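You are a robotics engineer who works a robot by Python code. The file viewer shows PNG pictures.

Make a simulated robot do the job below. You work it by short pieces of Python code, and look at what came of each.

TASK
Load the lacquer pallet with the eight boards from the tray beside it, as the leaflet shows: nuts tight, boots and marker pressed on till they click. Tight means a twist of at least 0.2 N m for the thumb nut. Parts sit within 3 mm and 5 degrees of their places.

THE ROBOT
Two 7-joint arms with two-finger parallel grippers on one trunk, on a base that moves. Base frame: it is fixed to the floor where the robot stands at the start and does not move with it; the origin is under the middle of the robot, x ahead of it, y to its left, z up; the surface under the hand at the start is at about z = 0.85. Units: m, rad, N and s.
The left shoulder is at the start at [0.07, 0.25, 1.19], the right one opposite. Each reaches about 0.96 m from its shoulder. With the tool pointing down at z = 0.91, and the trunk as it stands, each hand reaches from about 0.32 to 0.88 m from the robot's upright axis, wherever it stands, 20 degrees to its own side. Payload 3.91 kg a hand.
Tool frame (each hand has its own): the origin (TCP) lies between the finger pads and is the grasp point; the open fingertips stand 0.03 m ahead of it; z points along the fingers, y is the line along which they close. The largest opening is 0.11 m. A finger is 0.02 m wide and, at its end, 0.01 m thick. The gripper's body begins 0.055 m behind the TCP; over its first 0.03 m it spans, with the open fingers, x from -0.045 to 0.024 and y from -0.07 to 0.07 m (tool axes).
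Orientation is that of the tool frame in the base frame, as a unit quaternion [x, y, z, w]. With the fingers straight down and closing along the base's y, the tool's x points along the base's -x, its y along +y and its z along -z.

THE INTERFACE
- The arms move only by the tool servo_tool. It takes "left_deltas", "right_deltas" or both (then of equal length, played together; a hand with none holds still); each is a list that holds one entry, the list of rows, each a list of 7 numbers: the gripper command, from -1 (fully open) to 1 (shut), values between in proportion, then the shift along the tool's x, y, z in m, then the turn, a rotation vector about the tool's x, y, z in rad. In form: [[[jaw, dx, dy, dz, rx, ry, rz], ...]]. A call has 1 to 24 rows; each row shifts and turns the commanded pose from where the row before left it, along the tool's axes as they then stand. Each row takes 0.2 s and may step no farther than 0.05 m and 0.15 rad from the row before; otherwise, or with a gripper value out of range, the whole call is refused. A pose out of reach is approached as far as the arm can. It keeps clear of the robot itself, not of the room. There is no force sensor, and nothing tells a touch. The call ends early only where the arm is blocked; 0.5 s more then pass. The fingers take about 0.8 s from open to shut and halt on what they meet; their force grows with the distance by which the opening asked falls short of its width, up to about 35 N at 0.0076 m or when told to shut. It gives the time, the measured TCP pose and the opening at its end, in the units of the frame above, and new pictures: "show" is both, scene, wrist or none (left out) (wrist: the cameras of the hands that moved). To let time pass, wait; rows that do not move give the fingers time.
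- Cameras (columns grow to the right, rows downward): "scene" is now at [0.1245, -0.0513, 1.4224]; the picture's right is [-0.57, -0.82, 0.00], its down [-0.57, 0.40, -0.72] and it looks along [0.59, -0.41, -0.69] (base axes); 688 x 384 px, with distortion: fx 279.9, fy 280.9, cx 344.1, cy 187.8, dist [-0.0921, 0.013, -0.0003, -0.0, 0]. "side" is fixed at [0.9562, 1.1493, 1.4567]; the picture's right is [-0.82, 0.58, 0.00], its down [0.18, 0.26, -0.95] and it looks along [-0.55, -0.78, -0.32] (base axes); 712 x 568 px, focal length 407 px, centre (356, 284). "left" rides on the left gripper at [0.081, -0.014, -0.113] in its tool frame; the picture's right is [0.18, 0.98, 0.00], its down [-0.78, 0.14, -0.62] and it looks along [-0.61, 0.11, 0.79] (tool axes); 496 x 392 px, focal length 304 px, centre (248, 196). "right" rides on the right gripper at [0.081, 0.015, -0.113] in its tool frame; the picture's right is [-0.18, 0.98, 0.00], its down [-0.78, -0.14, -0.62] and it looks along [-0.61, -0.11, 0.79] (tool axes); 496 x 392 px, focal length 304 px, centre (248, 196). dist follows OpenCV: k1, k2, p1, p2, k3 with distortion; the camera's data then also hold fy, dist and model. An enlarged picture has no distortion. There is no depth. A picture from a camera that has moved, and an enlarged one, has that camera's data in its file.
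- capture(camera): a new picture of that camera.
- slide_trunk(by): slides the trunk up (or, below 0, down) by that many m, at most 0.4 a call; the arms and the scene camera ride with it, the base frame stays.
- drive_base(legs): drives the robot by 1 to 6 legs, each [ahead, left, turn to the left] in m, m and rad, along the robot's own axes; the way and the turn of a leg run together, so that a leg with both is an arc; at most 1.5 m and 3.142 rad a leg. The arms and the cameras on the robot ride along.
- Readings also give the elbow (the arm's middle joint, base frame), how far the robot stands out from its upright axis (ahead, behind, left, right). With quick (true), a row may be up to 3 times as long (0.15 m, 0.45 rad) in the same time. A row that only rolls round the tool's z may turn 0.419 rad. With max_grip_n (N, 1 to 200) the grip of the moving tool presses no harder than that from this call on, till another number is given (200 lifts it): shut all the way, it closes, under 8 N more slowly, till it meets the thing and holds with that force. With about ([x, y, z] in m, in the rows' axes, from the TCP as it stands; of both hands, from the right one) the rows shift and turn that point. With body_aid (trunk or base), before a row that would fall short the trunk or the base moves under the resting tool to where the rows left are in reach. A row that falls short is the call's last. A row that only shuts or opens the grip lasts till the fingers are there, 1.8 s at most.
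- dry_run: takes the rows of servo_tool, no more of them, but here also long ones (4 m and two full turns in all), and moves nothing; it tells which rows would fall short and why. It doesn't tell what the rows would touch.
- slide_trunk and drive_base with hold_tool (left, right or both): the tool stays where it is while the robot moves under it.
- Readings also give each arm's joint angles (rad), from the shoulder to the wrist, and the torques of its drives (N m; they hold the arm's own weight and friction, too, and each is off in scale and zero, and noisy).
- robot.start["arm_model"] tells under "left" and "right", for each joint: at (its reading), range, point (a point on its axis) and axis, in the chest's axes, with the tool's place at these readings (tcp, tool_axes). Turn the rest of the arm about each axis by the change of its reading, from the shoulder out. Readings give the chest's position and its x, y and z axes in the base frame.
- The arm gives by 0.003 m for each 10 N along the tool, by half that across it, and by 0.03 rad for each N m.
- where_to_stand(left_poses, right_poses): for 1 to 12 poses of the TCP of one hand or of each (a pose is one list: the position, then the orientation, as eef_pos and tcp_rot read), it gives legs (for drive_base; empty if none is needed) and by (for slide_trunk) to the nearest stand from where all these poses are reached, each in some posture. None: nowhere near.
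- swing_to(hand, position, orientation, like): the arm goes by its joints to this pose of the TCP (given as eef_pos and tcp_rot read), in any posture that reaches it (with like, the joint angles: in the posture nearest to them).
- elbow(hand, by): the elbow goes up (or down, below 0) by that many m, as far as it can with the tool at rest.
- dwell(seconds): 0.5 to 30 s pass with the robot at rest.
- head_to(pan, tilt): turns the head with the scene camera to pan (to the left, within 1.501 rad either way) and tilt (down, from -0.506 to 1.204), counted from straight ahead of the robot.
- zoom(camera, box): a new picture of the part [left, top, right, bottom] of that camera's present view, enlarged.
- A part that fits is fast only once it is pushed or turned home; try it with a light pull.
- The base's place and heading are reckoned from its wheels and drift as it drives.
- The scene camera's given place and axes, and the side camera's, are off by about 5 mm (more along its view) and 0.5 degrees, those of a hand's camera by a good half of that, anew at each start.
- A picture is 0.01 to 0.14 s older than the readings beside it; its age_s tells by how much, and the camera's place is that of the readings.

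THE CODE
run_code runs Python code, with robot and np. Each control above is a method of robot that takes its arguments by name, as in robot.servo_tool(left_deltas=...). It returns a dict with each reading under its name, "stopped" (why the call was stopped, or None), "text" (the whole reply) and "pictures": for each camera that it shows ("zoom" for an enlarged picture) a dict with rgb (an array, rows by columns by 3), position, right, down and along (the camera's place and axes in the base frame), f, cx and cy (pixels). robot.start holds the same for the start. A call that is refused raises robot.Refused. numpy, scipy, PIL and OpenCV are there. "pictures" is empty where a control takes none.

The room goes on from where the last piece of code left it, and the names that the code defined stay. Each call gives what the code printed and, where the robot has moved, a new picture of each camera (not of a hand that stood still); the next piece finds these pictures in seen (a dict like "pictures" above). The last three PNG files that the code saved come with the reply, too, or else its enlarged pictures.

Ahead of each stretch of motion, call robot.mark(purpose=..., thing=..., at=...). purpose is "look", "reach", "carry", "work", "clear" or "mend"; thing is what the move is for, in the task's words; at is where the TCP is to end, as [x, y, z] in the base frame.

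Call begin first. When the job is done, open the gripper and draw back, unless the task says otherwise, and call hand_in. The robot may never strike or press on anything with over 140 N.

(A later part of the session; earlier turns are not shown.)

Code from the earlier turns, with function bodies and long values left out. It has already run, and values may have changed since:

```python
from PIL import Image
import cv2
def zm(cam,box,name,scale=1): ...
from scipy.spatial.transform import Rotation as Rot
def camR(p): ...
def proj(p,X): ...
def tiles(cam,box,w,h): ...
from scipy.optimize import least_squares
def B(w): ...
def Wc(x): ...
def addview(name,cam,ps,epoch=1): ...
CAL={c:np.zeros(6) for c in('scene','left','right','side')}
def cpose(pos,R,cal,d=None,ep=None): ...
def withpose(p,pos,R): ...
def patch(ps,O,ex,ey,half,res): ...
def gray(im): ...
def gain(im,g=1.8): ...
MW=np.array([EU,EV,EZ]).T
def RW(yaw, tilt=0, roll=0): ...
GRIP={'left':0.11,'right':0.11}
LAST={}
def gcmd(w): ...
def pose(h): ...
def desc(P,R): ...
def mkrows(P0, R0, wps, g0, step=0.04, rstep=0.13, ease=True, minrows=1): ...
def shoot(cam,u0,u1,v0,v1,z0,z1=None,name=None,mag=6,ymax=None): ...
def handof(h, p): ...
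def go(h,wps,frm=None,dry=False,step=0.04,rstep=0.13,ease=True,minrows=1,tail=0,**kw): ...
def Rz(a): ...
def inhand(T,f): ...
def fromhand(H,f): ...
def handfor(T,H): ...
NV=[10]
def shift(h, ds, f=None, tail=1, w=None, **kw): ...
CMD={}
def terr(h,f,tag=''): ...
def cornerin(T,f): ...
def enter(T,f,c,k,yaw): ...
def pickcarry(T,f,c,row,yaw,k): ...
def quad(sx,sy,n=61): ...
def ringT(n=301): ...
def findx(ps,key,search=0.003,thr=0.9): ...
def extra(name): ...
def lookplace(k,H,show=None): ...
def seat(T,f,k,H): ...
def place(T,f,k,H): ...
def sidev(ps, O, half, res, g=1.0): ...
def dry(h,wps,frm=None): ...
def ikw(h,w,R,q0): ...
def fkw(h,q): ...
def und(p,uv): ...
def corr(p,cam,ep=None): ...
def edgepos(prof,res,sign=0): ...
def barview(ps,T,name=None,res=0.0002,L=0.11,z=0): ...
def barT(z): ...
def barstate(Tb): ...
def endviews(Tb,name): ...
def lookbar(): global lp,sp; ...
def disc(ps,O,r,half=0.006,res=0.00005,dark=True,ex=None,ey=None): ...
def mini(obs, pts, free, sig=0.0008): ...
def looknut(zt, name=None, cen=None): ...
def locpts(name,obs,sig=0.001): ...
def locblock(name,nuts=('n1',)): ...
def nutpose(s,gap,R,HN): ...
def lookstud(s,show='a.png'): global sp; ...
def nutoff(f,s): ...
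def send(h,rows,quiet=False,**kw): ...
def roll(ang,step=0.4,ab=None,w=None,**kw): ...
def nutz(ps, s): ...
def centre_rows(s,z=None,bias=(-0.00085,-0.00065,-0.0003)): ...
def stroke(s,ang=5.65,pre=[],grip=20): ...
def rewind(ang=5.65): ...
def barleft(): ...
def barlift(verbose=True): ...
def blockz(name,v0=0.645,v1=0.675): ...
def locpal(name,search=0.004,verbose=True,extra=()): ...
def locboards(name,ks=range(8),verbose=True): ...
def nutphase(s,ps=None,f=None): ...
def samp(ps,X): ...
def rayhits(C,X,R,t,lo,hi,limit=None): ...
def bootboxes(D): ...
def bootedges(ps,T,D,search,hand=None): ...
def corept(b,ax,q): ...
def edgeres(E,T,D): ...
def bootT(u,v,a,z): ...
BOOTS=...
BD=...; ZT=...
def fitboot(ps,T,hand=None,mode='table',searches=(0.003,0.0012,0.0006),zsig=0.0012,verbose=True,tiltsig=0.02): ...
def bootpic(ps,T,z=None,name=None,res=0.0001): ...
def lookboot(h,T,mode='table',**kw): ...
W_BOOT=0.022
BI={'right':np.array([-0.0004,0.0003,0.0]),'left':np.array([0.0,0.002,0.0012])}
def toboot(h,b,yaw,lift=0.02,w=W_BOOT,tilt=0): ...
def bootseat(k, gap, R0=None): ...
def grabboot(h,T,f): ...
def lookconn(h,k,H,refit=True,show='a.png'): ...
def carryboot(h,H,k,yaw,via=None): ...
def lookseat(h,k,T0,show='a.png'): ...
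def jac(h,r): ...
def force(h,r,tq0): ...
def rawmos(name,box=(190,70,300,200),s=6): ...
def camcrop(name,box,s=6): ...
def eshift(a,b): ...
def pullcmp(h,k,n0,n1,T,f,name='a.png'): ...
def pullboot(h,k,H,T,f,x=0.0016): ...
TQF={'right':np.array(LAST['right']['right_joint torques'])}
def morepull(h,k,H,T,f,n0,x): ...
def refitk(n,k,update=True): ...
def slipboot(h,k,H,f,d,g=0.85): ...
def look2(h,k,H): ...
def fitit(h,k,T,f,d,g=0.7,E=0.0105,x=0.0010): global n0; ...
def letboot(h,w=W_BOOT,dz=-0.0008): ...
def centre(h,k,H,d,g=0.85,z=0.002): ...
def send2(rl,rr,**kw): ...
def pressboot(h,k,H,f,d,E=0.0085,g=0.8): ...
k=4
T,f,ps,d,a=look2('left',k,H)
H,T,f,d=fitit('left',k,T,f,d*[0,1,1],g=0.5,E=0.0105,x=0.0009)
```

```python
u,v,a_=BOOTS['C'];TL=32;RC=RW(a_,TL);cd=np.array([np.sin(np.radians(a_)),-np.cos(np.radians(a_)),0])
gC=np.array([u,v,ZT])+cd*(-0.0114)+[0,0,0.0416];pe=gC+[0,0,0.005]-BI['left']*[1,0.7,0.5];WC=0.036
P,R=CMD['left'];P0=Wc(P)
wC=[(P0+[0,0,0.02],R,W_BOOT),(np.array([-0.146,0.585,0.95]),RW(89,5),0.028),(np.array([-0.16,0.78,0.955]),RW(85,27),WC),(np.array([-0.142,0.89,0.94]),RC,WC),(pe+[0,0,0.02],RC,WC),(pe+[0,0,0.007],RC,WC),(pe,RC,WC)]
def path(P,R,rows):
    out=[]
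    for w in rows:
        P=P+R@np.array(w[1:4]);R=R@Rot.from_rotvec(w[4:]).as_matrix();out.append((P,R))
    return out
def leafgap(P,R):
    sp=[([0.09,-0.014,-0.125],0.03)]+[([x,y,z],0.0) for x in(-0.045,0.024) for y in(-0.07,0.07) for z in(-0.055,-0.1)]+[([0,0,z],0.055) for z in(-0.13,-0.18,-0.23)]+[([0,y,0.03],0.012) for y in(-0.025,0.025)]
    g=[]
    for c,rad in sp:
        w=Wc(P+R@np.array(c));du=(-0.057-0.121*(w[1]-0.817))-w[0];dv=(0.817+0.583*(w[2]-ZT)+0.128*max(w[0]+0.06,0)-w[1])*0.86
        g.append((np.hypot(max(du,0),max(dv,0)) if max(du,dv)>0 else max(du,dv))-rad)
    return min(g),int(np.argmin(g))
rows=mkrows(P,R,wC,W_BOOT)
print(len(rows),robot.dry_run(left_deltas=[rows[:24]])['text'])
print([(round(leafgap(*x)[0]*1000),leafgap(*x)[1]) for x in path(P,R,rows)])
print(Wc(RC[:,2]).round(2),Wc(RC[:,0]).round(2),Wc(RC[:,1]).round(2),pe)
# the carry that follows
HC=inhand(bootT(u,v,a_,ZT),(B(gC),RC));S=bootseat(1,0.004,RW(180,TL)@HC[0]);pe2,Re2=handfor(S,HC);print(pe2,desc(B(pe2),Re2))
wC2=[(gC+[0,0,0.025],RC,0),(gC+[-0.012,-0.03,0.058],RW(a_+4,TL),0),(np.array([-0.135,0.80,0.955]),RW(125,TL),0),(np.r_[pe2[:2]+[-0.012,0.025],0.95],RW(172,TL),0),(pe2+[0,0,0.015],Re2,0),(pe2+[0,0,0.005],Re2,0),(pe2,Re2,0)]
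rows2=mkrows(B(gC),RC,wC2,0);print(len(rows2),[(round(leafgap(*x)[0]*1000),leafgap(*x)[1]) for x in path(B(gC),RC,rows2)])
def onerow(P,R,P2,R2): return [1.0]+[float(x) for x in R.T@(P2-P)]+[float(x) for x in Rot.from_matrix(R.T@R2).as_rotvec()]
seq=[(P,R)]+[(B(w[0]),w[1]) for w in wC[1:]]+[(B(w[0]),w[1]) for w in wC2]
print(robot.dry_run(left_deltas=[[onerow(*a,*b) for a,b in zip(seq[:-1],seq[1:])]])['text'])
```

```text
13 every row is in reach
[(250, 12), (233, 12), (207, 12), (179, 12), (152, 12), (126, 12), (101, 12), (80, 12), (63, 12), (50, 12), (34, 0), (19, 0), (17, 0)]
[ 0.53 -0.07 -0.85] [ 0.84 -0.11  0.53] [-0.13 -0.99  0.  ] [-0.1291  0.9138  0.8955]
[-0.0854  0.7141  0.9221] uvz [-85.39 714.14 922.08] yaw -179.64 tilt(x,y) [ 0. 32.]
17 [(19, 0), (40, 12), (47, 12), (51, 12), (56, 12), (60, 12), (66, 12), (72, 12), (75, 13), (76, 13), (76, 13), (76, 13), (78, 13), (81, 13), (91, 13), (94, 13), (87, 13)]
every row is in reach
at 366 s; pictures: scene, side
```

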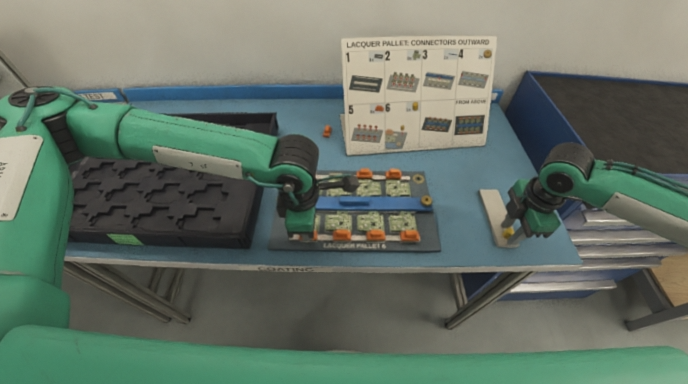

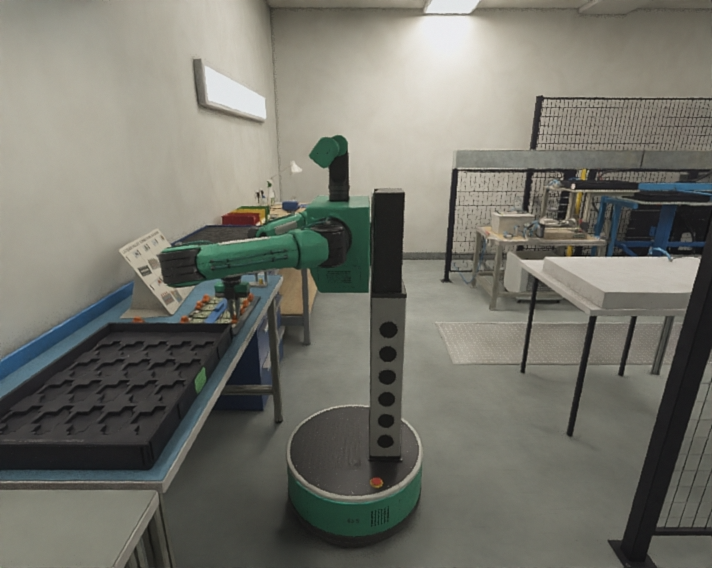

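```python
pz=robot.zoom(camera='scene',box=[270,140,385,205])['pictures']['zoom'];pos,Rr=cpose(pz['position'],camR(pz),CAL['scene']);pz=withpose(pz,pos,Rr)
im=pz['rgb'].copy();Pc,Rc=pose('left');c=Pc+Rc@[0.09,-0.014,-0.125];uv=proj(pz,c);rad=pz['f']*0.03/((c-pz['position'])@pz['along'])
cv2.circle(im,tuple(int(x) for x in np.ravel(uv)),int(rad),(255,255,0),1);cv2.circle(im,tuple(int(x) for x in np.ravel(proj(pz,Pc+Rc@[0.081,-0.014,-0.113]))),3,(255,0,0),-1)
Image.fromarray(gain(im,1.3)).resize((1376,768),Image.BICUBIC).save('a.png')
```

```text
at 366 s; pictures: a.png
```

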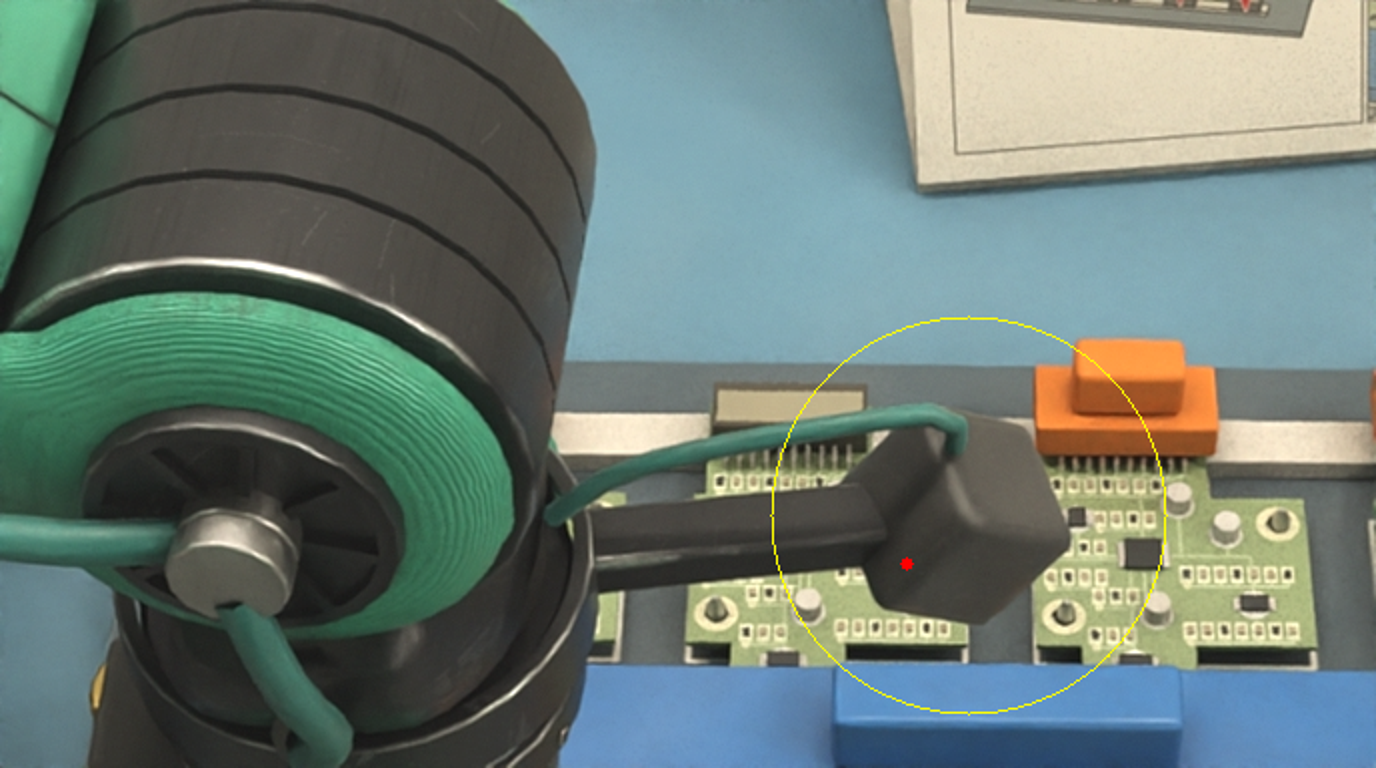

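```python
letboot('left')
robot.mark(purpose="reach",thing="last boot",at=list(B(gC)))
go('left',wC,frm=CMD['left'],tail=1)
T,f,ps=lookboot('left',bootT(u,v,a_,ZT));bootpic(ps,T,name='a.png')
print('want',HC[1]*1000,Rot.from_matrix(HC[0]).as_euler('ZYX',degrees=True).round(2))
```

```text
opened 0.0217
t 370.1 left uvz [-127.22  916.12  897.17] yaw 82.50 tilt(x,y) [-0.07 31.98] w 35.6 q [ 1.36  0.19 -1.46  0.6  -1.2   1.3  -1.38] tq [30.72 -0.99  5.95  0.16  0.38 -0.25 -0.22]
  boot fit failed 0
Traceback (most recent call last):
  File "code154", line 4, in <module>
    T,f,ps=lookboot('left',bootT(u,v,a_,ZT));bootpic(ps,T,name='a.png')
                                             ~~~~~~~^^^^^^^^^^^^^^^^^^^
  File "code96", line 14, in bootpic
    z=BD[2] if z is None else z;O=T[1]+T[0]@[0,0,z];im=gain(patch(ps,O,T[0][:,0],T[0][:,1],(0.04,0.022),res),1.1);C=ps[0]['position']
                                  ~^^^
TypeError: 'NoneType' object is not subscriptable
at 370 s; pictures: scene, left, side, 4228_zoom.png, 4229_zoom.png, 4230_zoom.png
```

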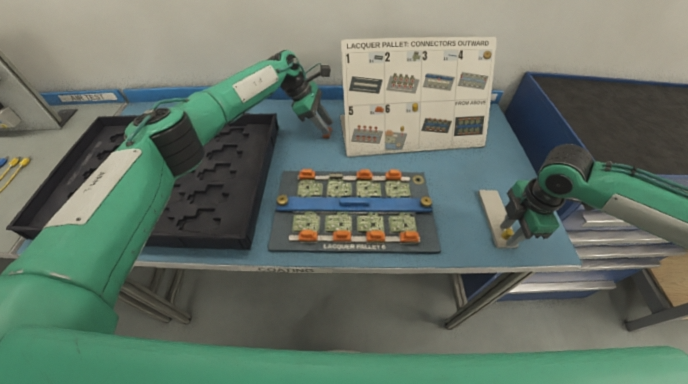

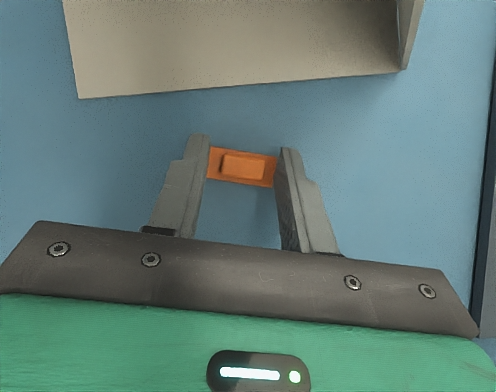

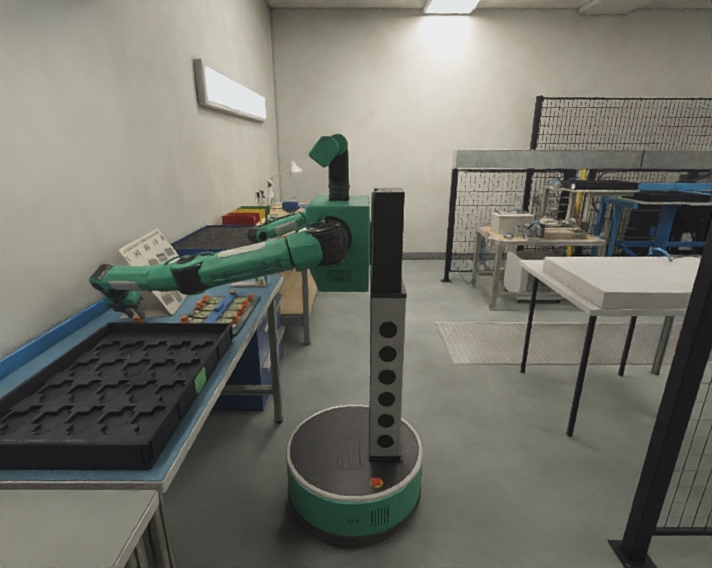

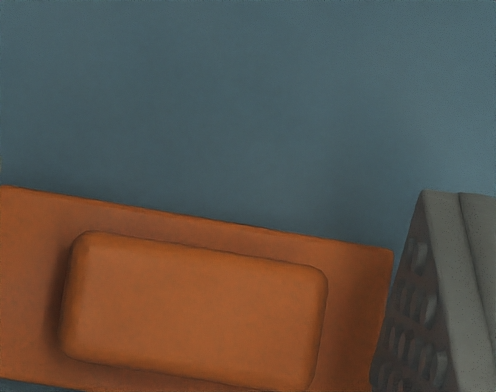

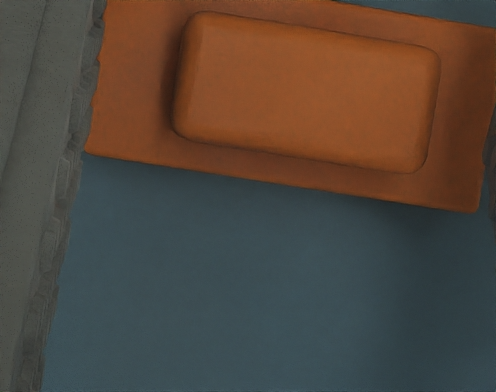

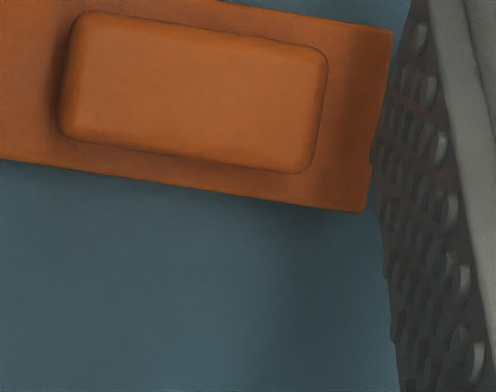

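```python
T=bootT(u,v,a_,ZT);f=handof('left',ps[0]);bootpic(ps,T,name='a.png')
print(T[0].T@(ps[0]['position']-T[1]))
```

```text
[ 0.0141 -0.0008  0.1868]
at 370 s; pictures: a.png
```

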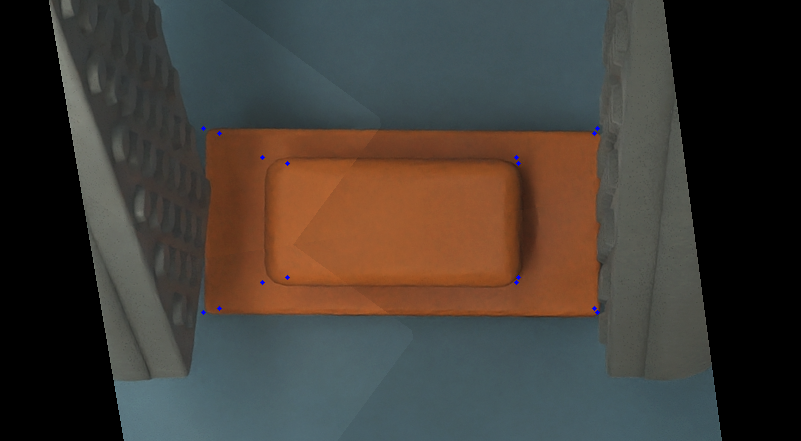

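```python
def topfit(ps,T,dz=False):
    C=ps[0]['position']
    for it in range(2):
        R,t=T;res=0.00005;O=t+R@[0,0,BD[2]-0.0002];im=patch(ps,O,R[:,0],R[:,1],(0.02,0.013),res).astype(np.float32);og=(im[...,0]-im[...,2])/(im[...,0]+im[...,2]+10)
        xs=np.arange(-0.009,0.0091,0.001);E=[]
        for sg in(1,-1):
            e=[]
            for x in xs:
                c=int(round((x+0.02)/res));r0=int(round((0.013-sg*BD[1]/2)/res));pr=og[r0-45:r0+46,c-6:c+7].mean(1)
                if sg>0: pr=pr[::-1]
                pr=cv2.GaussianBlur(pr[None],(0,0),1.2)[0];j=(-np.gradient(pr))[13:-13].argmax()+13;A,b=pr[j-12:j-5].mean(),pr[j+6:j+13].mean()
                e.append(sg*(BD[1]/2+(j-7-45-0.5+np.clip((pr[j-7:j+8]-b)/(A-b),0,1).sum())*res))
            e=np.array(e);E.append(least_squares(lambda p:(p[0]+p[1]*xs-e)/0.00005,[np.median(e),0],loss='soft_l1',x_scale=[1e-3,1e-2]).x)
        y=(E[0][0]+E[1][0])/2;w=E[0][0]-E[1][0];ang=(E[0][1]+E[1][1])/2
        Oh=t+R@[0,0,BD[2]+BD[5]-0.0017];g=gray(patch(ps,Oh,R[:,0],R[:,1],(0.016,0.003),res)).astype(np.float32).mean(0);ex=[]
        for sg in(-1,1):
            c=int(round((0.016+sg*BD[3]/2)/res));ex.append(sg*BD[3]/2+edgepos(g[c-30:c+31],res,-sg)[0])
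        T=(R@Rz(np.degrees(ang)),t+R@[(ex[0]+ex[1])/2,y,0])
    zz=((C-O)@R[:,2])*(1-BD[1]/w)
    print('  topfit',(Wc(T[1])*1000).round(2),'yaw %.2f'%Rot.from_matrix(MW.T@T[0]).as_euler('ZYX',degrees=True)[0],'width %.2f (dz %.2f) handle %.2f'%(w*1000,zz*1000,(ex[1]-ex[0])*1000))
    return T,zz
T,zz=topfit(ps,bootT(u,v,a_,ZT));Hn=inhand(T,f);print(Hn[1]*1000,HC[1]*1000,Rot.from_matrix(Hn[0]@HC[0].T).as_rotvec()*57.3)
pw,Rw=handfor(T,HC);print('move',(pw-Wc(f[0]))*1000,'err',Wc(f[0]-CMD['left'][0])*1000)
zm('scene',[290,100,370,145],'a.png',2);bootpic(ps,T,name='b.png');
```

```text
topfit [-117.51  914.26  849.52] yaw 81.90 width 18.59 (dz 0.92) handle 22.72
[-16.8635   0.5215  45.6392] [-12.3769   0.      41.3199] [-0.2589  0.0196  0.5482]
move [-1.579  -0.2567 -6.0433] err [1.9013 2.3279 1.6433]
at 370 s; pictures: a.png, b.png
```

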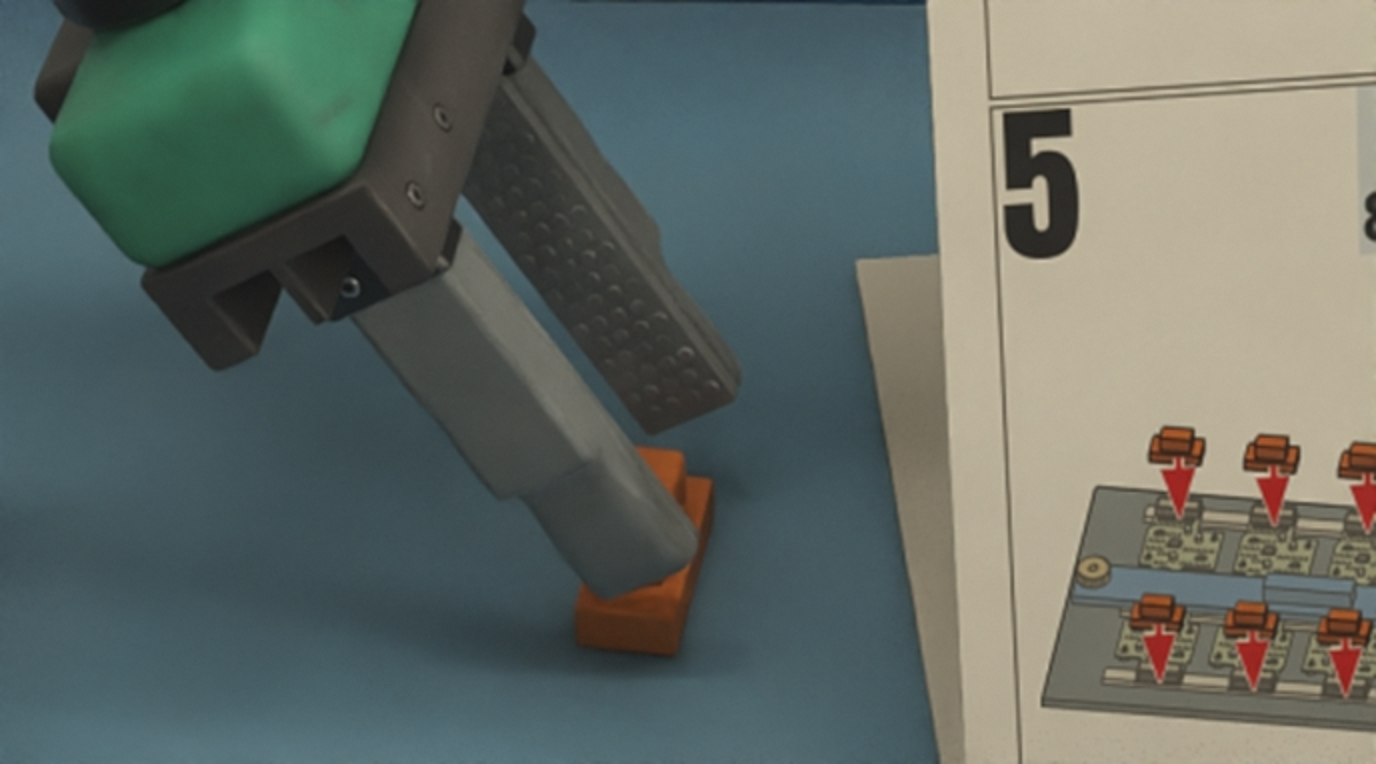

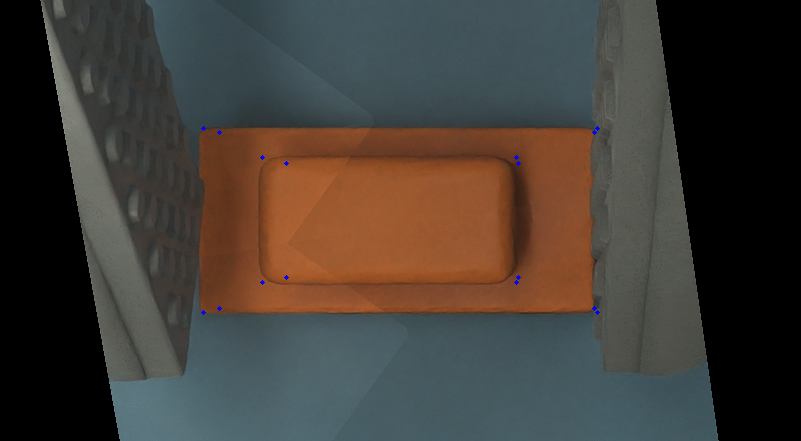

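```python
Rc=CMD['left'][1];GRIP['left']=0
r=send('left',[[gcmd(0.034)]+[float(x) for x in Rc.T@B([-0.0012,-0.0004,-0.0054])]+[0,0,0],[1,0,0,0,0,0,0]],max_grip_n=35)
w_=Wc(T[1]);ps=shoot('left',w_[0]-0.024,w_[0]+0.024,w_[1]-0.024,w_[1]+0.024,w_[2],w_[2]+0.022);f=handof('left',ps[0])
T,zz=topfit(ps,T);Hn=inhand(T,f);print(Hn[1]*1000,HC[1]*1000,Rot.from_matrix(Hn[0]@HC[0].T).as_rotvec()*57.3)
zm('scene',[290,100,370,145],'a.png',2);bootpic(ps,T,name='b.png');
```

```text
t 370.9 left uvz [-128.21  914.68  892.46] yaw 82.45 tilt(x,y) [ 0.34 32.03] w 22.9 q [ 1.35  0.2  -1.46  0.62 -1.2   1.29 -1.38] tq [29.9  -0.52  6.03  0.26  0.38 -0.19 -0.23]
  topfit [-117.53  914.2   849.52] yaw 82.10 width 18.64 (dz 1.39) handle 22.99
[-13.7401  -0.6758  42.0522] [-12.3769   0.      41.3199] [-0.4786 -0.0291  0.1162]
at 371 s; pictures: scene, left, side, a.png, b.png
```

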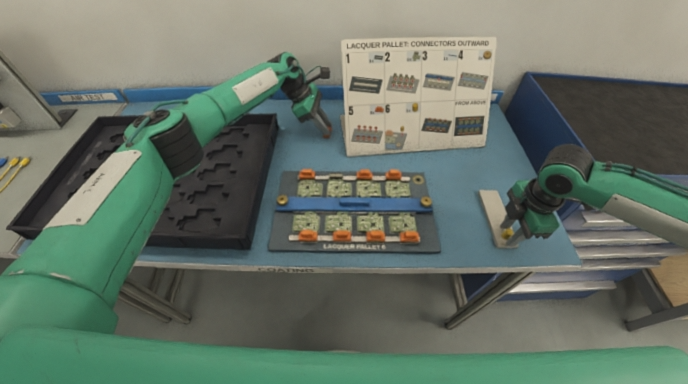

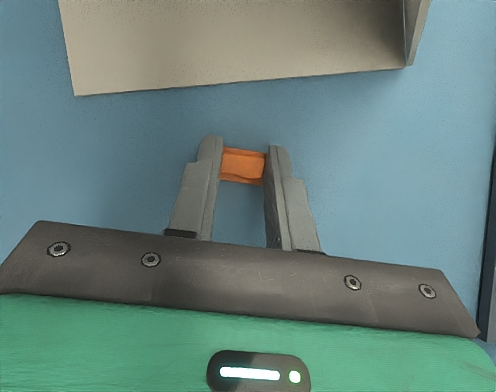

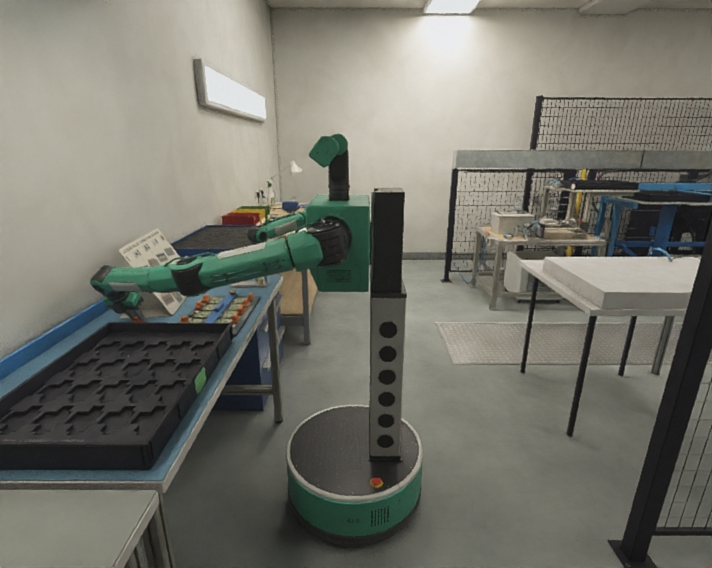

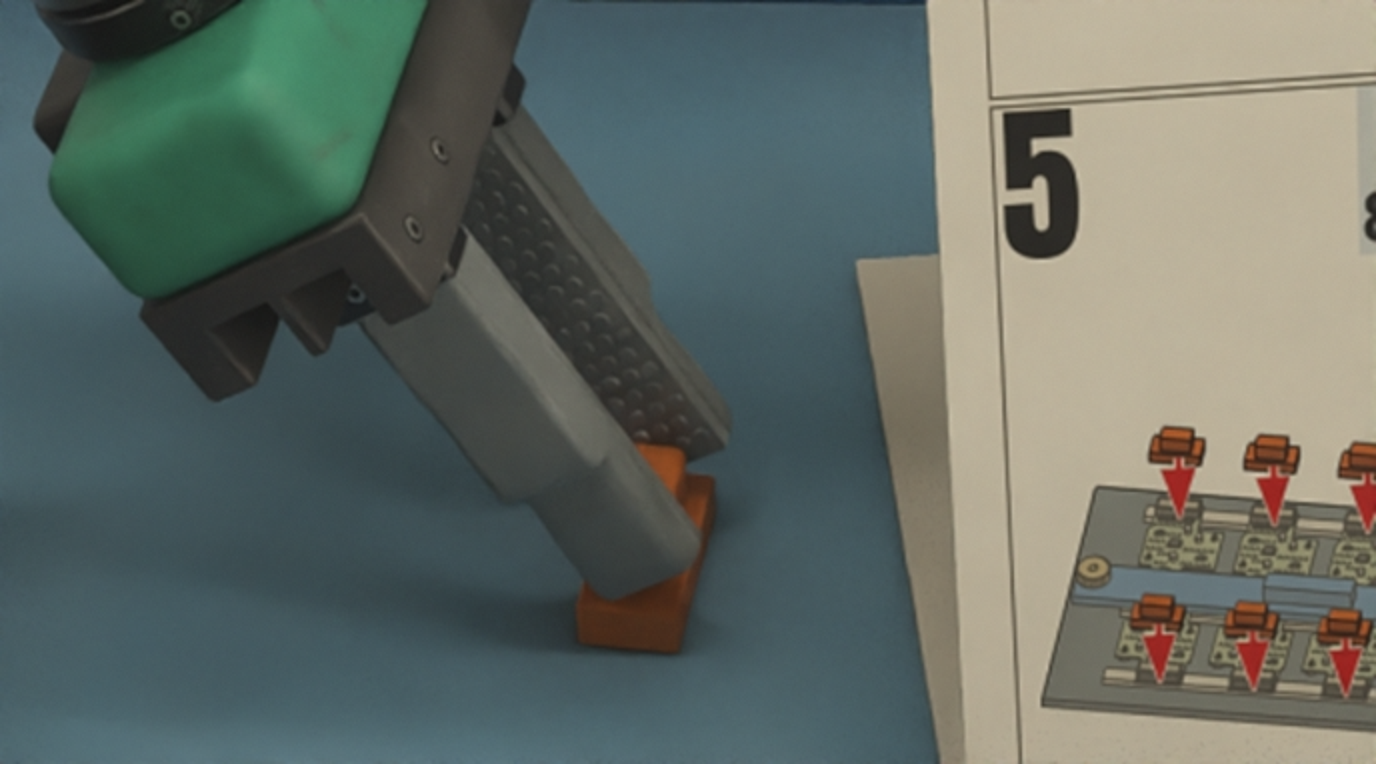

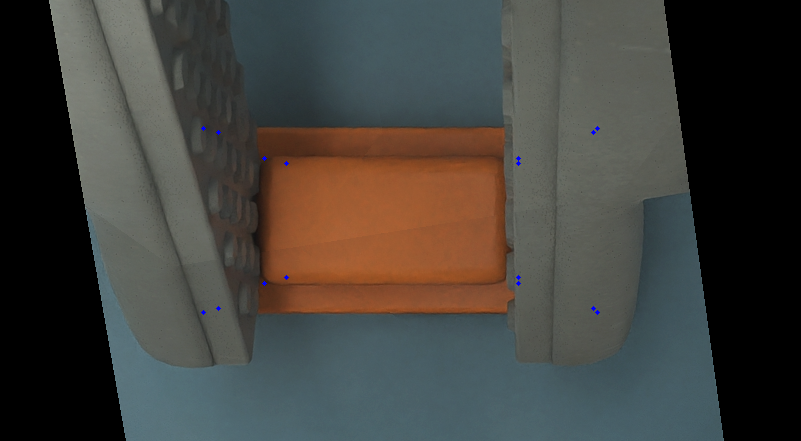

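```python
H=(HC[0],np.array([Hn[1][0],-0.00004,Hn[1][2]]));k=1
S=bootseat(1,0.0045,RW(180,TL)@H[0]);pe2,Re2=handfor(S,H);pe2=pe2-BI['left']*[1,0.8,0.5]
P,R=CMD['left'];P0=Wc(P)
wC2=[(P0+[-0.002,0,0.022],R,0),(P0+[-0.014,-0.03,0.055],RW(a_+4,TL),0),(np.array([-0.135,0.80,0.957]),RW(125,TL),0),(np.r_[pe2[:2]+[-0.010,0.025],0.952],RW(172,TL),0),(pe2+[0,0,0.015],Re2,0),(pe2+[0,0,0.005],Re2,0),(pe2,Re2,0)]
rows2=mkrows(P,R,wC2,0);txt=robot.dry_run(left_deltas=[rows2[:24]])['text'];print(len(rows2),txt,min(leafgap(*x)[0] for x in path(P,R,rows2)))
def lookend(h,k,H):
    NV[0]+=1;n='V%d'%NV[0];addview(n,h,tiles(h,[20,60,476,250],83,66))
    ps=locboards(n,[0,1,2]);f=handof(h,ps[0]);terr(h,f);T=fromhand(H,f);refitk(n,k,False)
    T2,zz=topfit(ps,T);dy=(T2[1]-T[1])@T[0][:,1];T=(T2[0],T[1]+T[0][:,1]*dy)
    S=bootseat(k,0,T[0]);d=Wc(T[1]-S[1]);a=np.degrees(Wc(Rot.from_matrix(T[0]@S[0].T).as_rotvec()));print('  in-hand dy %.2f'%(dy*1000),'boot bottom vs connector top',(d*1000).round(2),'rot',a.round(2))
    bootpic(ps,T,name='a.png');return T,f,ps,d,a
if 'every row' in txt:
    robot.mark(purpose="carry",thing="last boot onto its connector",at=list(B(pe2-[0,0,0.01])))
    go('left',wC2,frm=(P,R),tail=1)
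    T,f,ps,d,a=lookend('left',k,H)
    zm('scene',[300,145,380,190],'b.png',2)
```

```text
17 every row is in reach 0.022072543496174164
t 374.6 left uvz [-86.44 714.43 923.97] yaw -179.64 tilt(x,y) [ 0.17 32.2 ] w 22.9 q [ 1.48  0.41 -1.75  1.89 -2.29  1.4   1.62] tq [23.8  -1.23  9.77 -0.52 -0.54 -0.18 -0.3 ]
  locpal n 15 inliers 15 med res 0.66 d [0.8  0.32 0.35] [-0.014  0.007  0.148]
  track err  [-0.23  1.48  1.01] rot [0.2  0.15 0.15]
  board 1 n 4 conn moved [ 0.06 -0.04] turn -0.05 res 0.02
  topfit [-85.34 725.42 881.42] yaw -179.81 width 18.64 (dz 1.43) handle 22.00
  in-hand dy 0.14 boot bottom vs connector top [-0.37 -0.11  4.95] rot [ 0.2   0.15 -0.17]
at 375 s; pictures: scene, left, side, a.png, b.png
```

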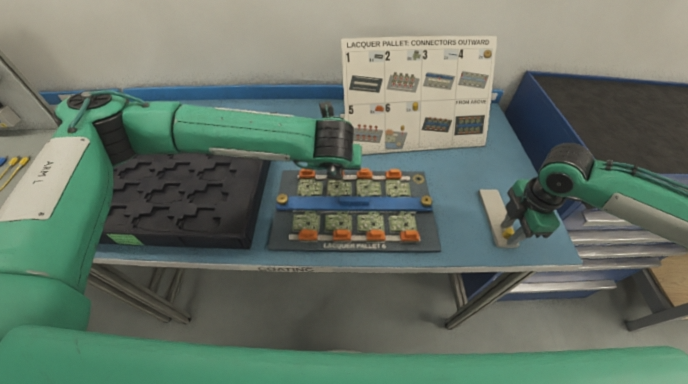

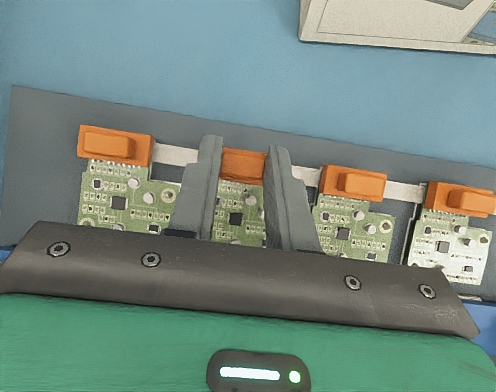

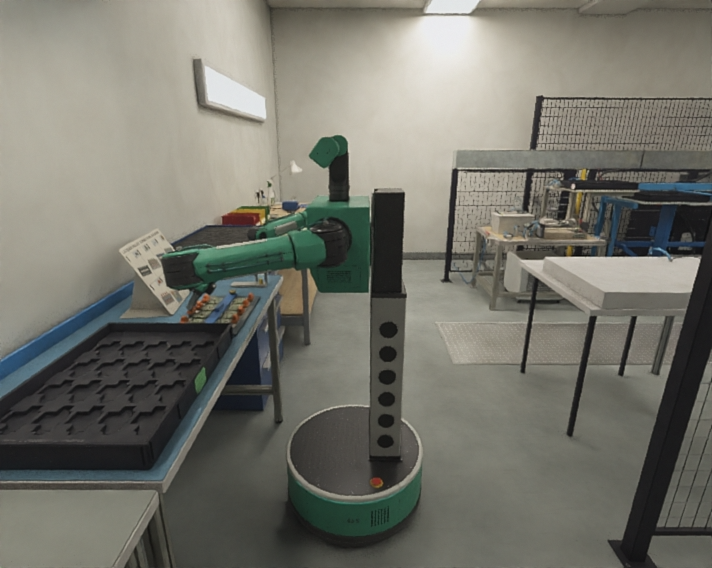

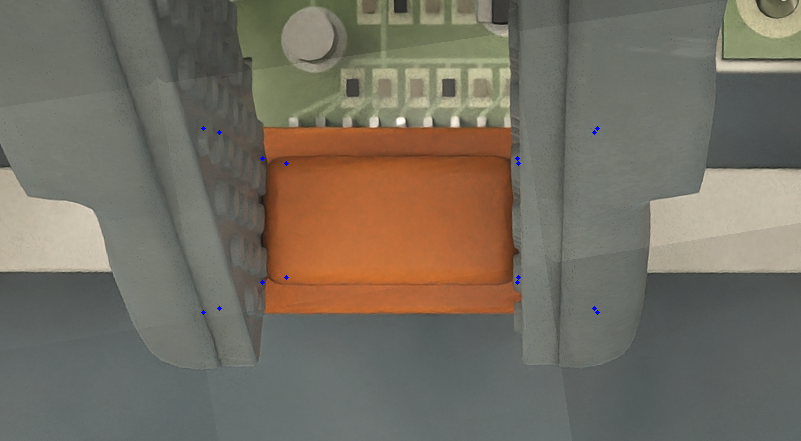

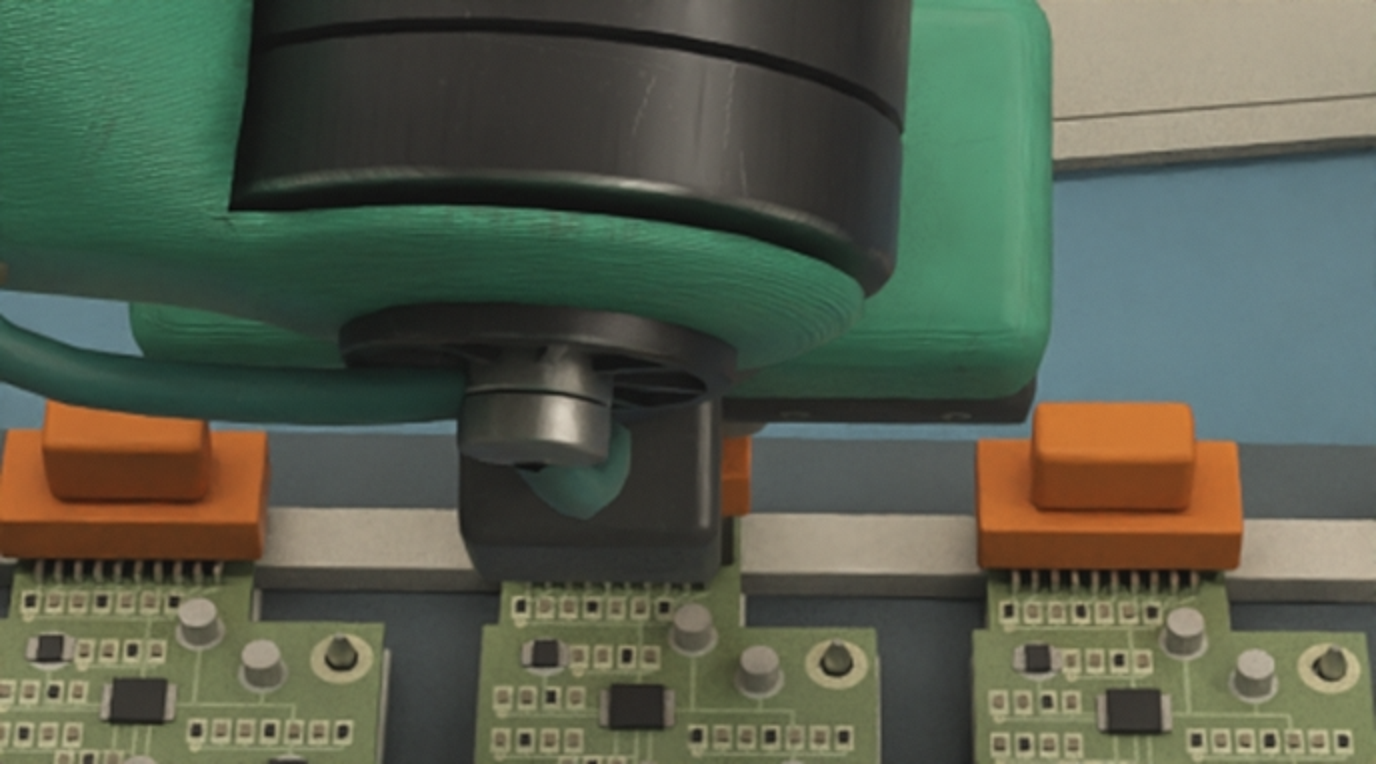

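```python
h='left';H=inhand(T,f);TQF[h]=np.array(LAST[h][h+'_joint torques']);es=[]
r=shift(h,[[0.0005,0,-0.002],[0,0,-0.0025]],f=CMD[h],tail=0);T,f,ps,d,a=lookend(h,k,H);es.append(Wc(f[0]-CMD[h][0])[2])
if np.hypot(*d[:2])<0.0009:
    r=shift(h,[[-0.6*d[0],-0.6*d[1],-0.0005],[0,0,-(d[2]+0.003-0.0005)]],f=CMD[h],tail=0);print('  F',force(h,r,TQF[h]).round(1))
    T,f,ps,d,a=lookend(h,k,H);es.append(Wc(f[0]-CMD[h][0])[2])
```

```text
t 375.9 left uvz [-85.93 714.56 918.79] yaw -179.71 tilt(x,y) [ 0.15 32.12] w 22.9 q [ 1.48  0.4  -1.75  1.88 -2.29  1.4   1.62] tq [22.7  -0.67  9.56 -0.38 -0.69 -0.19 -0.29]
  locpal n 14 inliers 14 med res 0.63 d [0.84 0.88 1.63] [-0.018  0.008  0.134]
  track err  [-0.16  2.17  1.61] rot [0.12 0.14 0.06]
  board 1 n 4 conn moved [ 0.05 -0.04] turn -0.03 res 0.01
  topfit [-84.74 726.06 877.5 ] yaw -179.89 width 18.64 (dz 1.41) handle 22.00
  in-hand dy -0.00 boot bottom vs connector top [0.23 0.52 1.03] rot [ 0.12  0.14 -0.25]
t 376.8 left uvz [-85.2  714.84 915.39] yaw -179.70 tilt(x,y) [ 0.14 32.14] w 22.9 q [ 1.48  0.4  -1.75  1.88 -2.3   1.39  1.62] tq [22.88 -0.92  9.39 -0.72 -0.68 -0.17 -0.21]
  F [-0.1 -1.   1.6]
  locpal n 13 inliers 13 med res 0.73 d [-0.23  0.42  2.16] [-0.017  0.009  0.124]
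  track err  [-0.37  2.3   2.77] rot [0.14 0.12 0.07]
  board 1 n 4 conn moved [ 0.08 -0.03] turn -0.06 res 0.01
  topfit [-85.09 725.89 874.64] yaw -179.88 width 18.64 (dz 1.38) handle 21.99
  in-hand dy -0.00 boot bottom vs connector top [-0.11  0.36 -1.84] rot [ 0.14  0.12 -0.24]
at 377 s; pictures: scene, left, side, a.png
```

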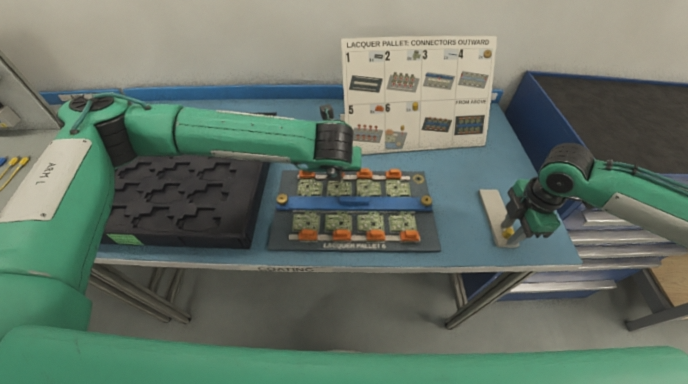

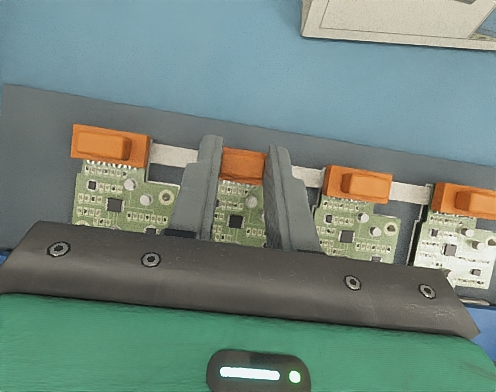

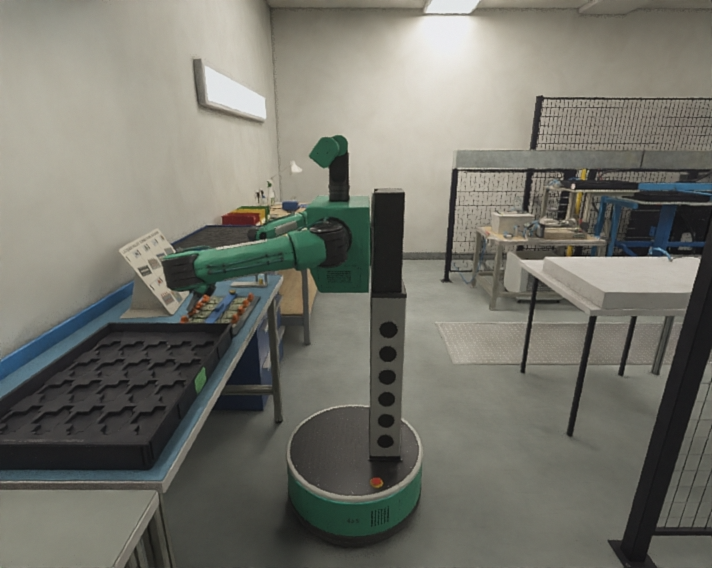

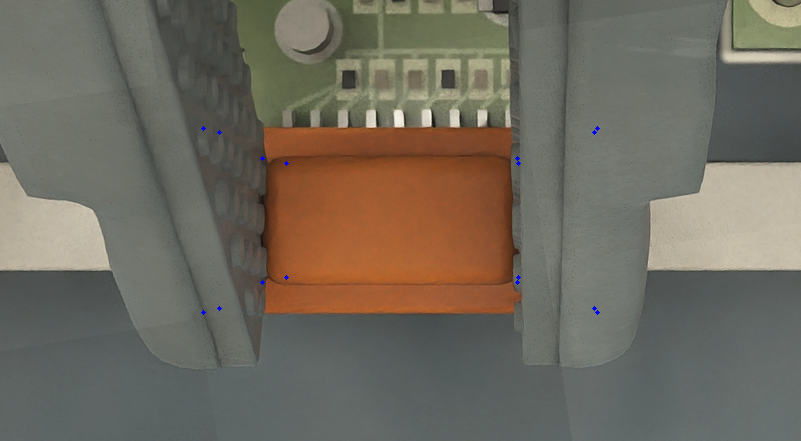

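```python
r=shift(h,[[0.0001,-0.00045,-0.0002],[0,0,-0.0018]],f=CMD[h],tail=0);print('  F',force(h,r,TQF[h]).round(1))
T,f,ps,d,a=lookend(h,k,H);es.append(Wc(f[0]-CMD[h][0])[2])
```

```text
t 377.5 left uvz [-86.27 713.49 914.59] yaw -179.60 tilt(x,y) [ 0.07 32.28] w 22.9 q [ 1.47  0.4  -1.75  1.88 -2.3   1.39  1.63] tq [22.84 -1.78  9.22 -0.23 -0.36 -0.1  -0.3 ]
  F [-0.1  0.9  1.1]
  locpal n 13 inliers 13 med res 0.72 d [ 0.67  1.07 -0.46] [-0.018  0.009  0.063]
  track err  [-0.65  2.04  1.34] rot [0.28 0.06 0.11]
  board 1 n 4 conn moved [ 0.07 -0.03] turn -0.06 res 0.02
  topfit [-85.21 725.28 871.23] yaw -179.84 width 18.65 (dz 1.45) handle 21.99
  in-hand dy -0.00 boot bottom vs connector top [-0.25 -0.25 -5.24] rot [ 0.28  0.06 -0.2 ]
at 378 s; pictures: scene, side, a.png
```

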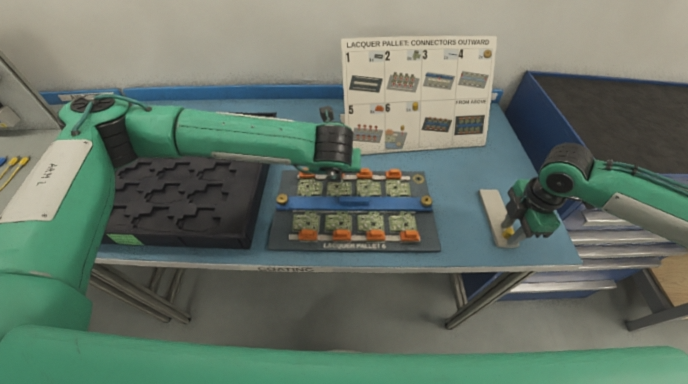

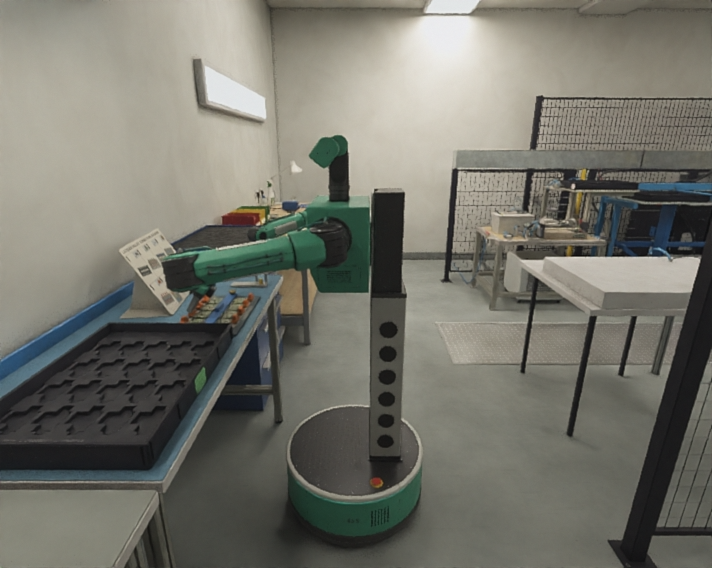

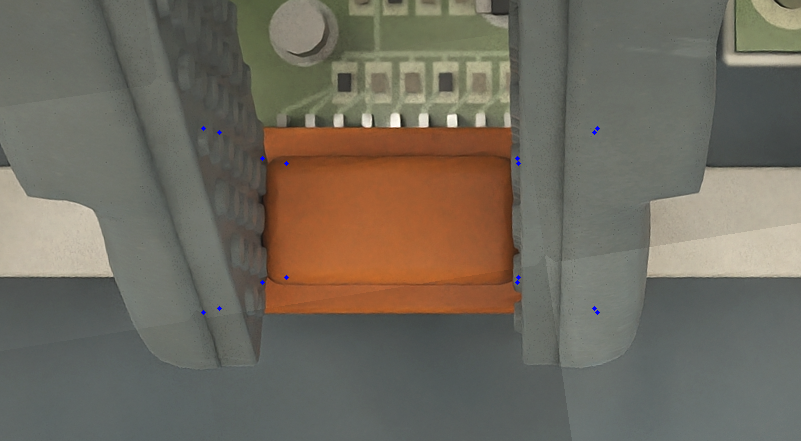

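```python
robot.mark(purpose="work",thing="press boot onto its connector till it clicks",at=list(f[0]-[0,0,0.0015]))
r=shift(h,[[0.0002,0.0001,-0.0025],[0,0,-0.0025],[0,0,-0.0025],[0,0,-0.0025]],f=CMD[h],tail=1);print('  F',force(h,r,TQF[h]).round(1))
T,f,ps,d,a=lookend(h,k,H);n0='V%d'%NV[0];print(es)
```

```text
t 378.6 left uvz [-85.47 714.78 912.93] yaw -179.61 tilt(x,y) [ 0.15 32.53] w 22.9 q [ 1.46  0.4  -1.75  1.87 -2.31  1.39  1.63] tq [13.69 -1.94  3.34 -0.34  1.07 -0.81 -0.18]
  F [-2.8 -0.  18. ]
  locpal n 13 inliers 13 med res 0.72 d [ 0.17 -0.08 -0.19] [-0.017  0.01   0.057]
  track err  [-0.55  2.08  9.96] rot [0.53 0.13 0.08]
  board 1 n 4 conn moved [ 0.06 -0.03] turn -0.03 res 0.01
  topfit [-84.97 725.57 869.91] yaw -179.87 width 18.65 (dz 1.44) handle 22.02
  in-hand dy 0.04 boot bottom vs connector top [-0.01  0.03 -6.57] rot [ 0.53  0.13 -0.23]
[np.float64(0.0016053156731149487), np.float64(0.0027650490121693405), np.float64(0.001335266191695994)]
at 379 s; pictures: scene, side, a.png
```

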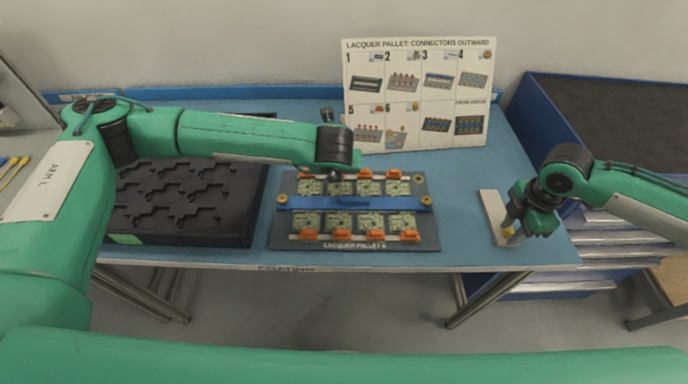

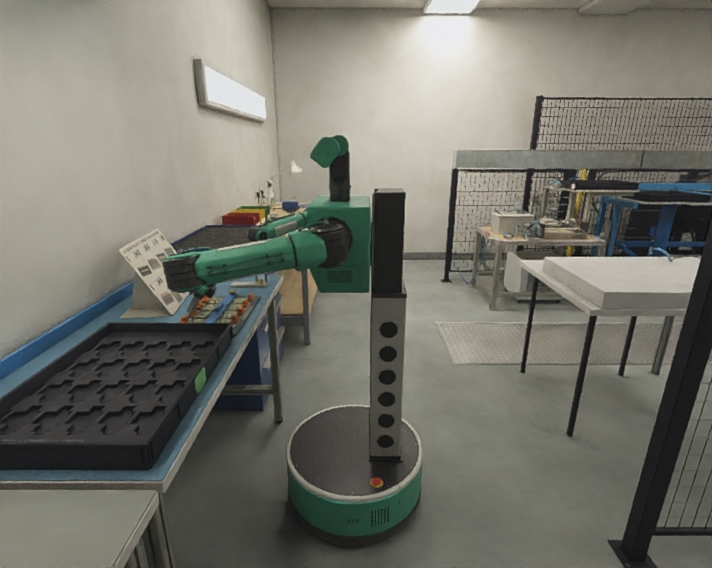

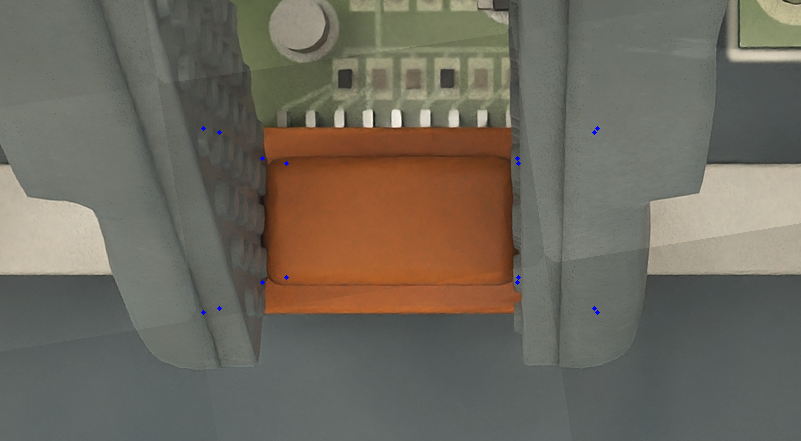

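```python
e=Wc(f[0]-CMD[h][0])[2];x=0.0009-0.0013
robot.mark(purpose="work",thing="light pull on the boot",at=list(f[0]+[0,0,0.0005]))
r=shift(h,[[0,0,(e-0.002)*0.55],[0,0,(e-0.002)*0.45],[0,0,(x+0.002)*0.6],[0,0,(x+0.002)*0.4]],f=CMD[h],tail=1);print('  F',force(h,r,TQF[h]).round(1))
T,f,ps,d,a=lookend(h,k,H)
```

```text
t 379.7 left uvz [-86.94 714.22 912.34] yaw -179.73 tilt(x,y) [ 0.2  32.39] w 22.9 q [ 1.47  0.4  -1.75  1.88 -2.31  1.39  1.63] tq [24.25 -2.39 11.12 -0.25 -0.75 -0.52 -0.29]
  F [-2.1 -0.2 -1.4]
  locpal n 13 inliers 13 med res 0.80 d [1.65 0.57 0.45] [-0.029  0.016  0.151]
  track err  [-0.5   2.18  0.44] rot [0.39 0.17 0.06]
  board 1 n 4 conn moved [ 0.09 -0.04] turn -0.05 res 0.02
  topfit [-84.96 725.56 869.92] yaw -179.88 width 18.65 (dz 1.44) handle 21.95
  in-hand dy 0.04 boot bottom vs connector top [ 0.02  0.03 -6.55] rot [ 0.39  0.17 -0.23]
at 380 s; pictures: scene, side, a.png
```

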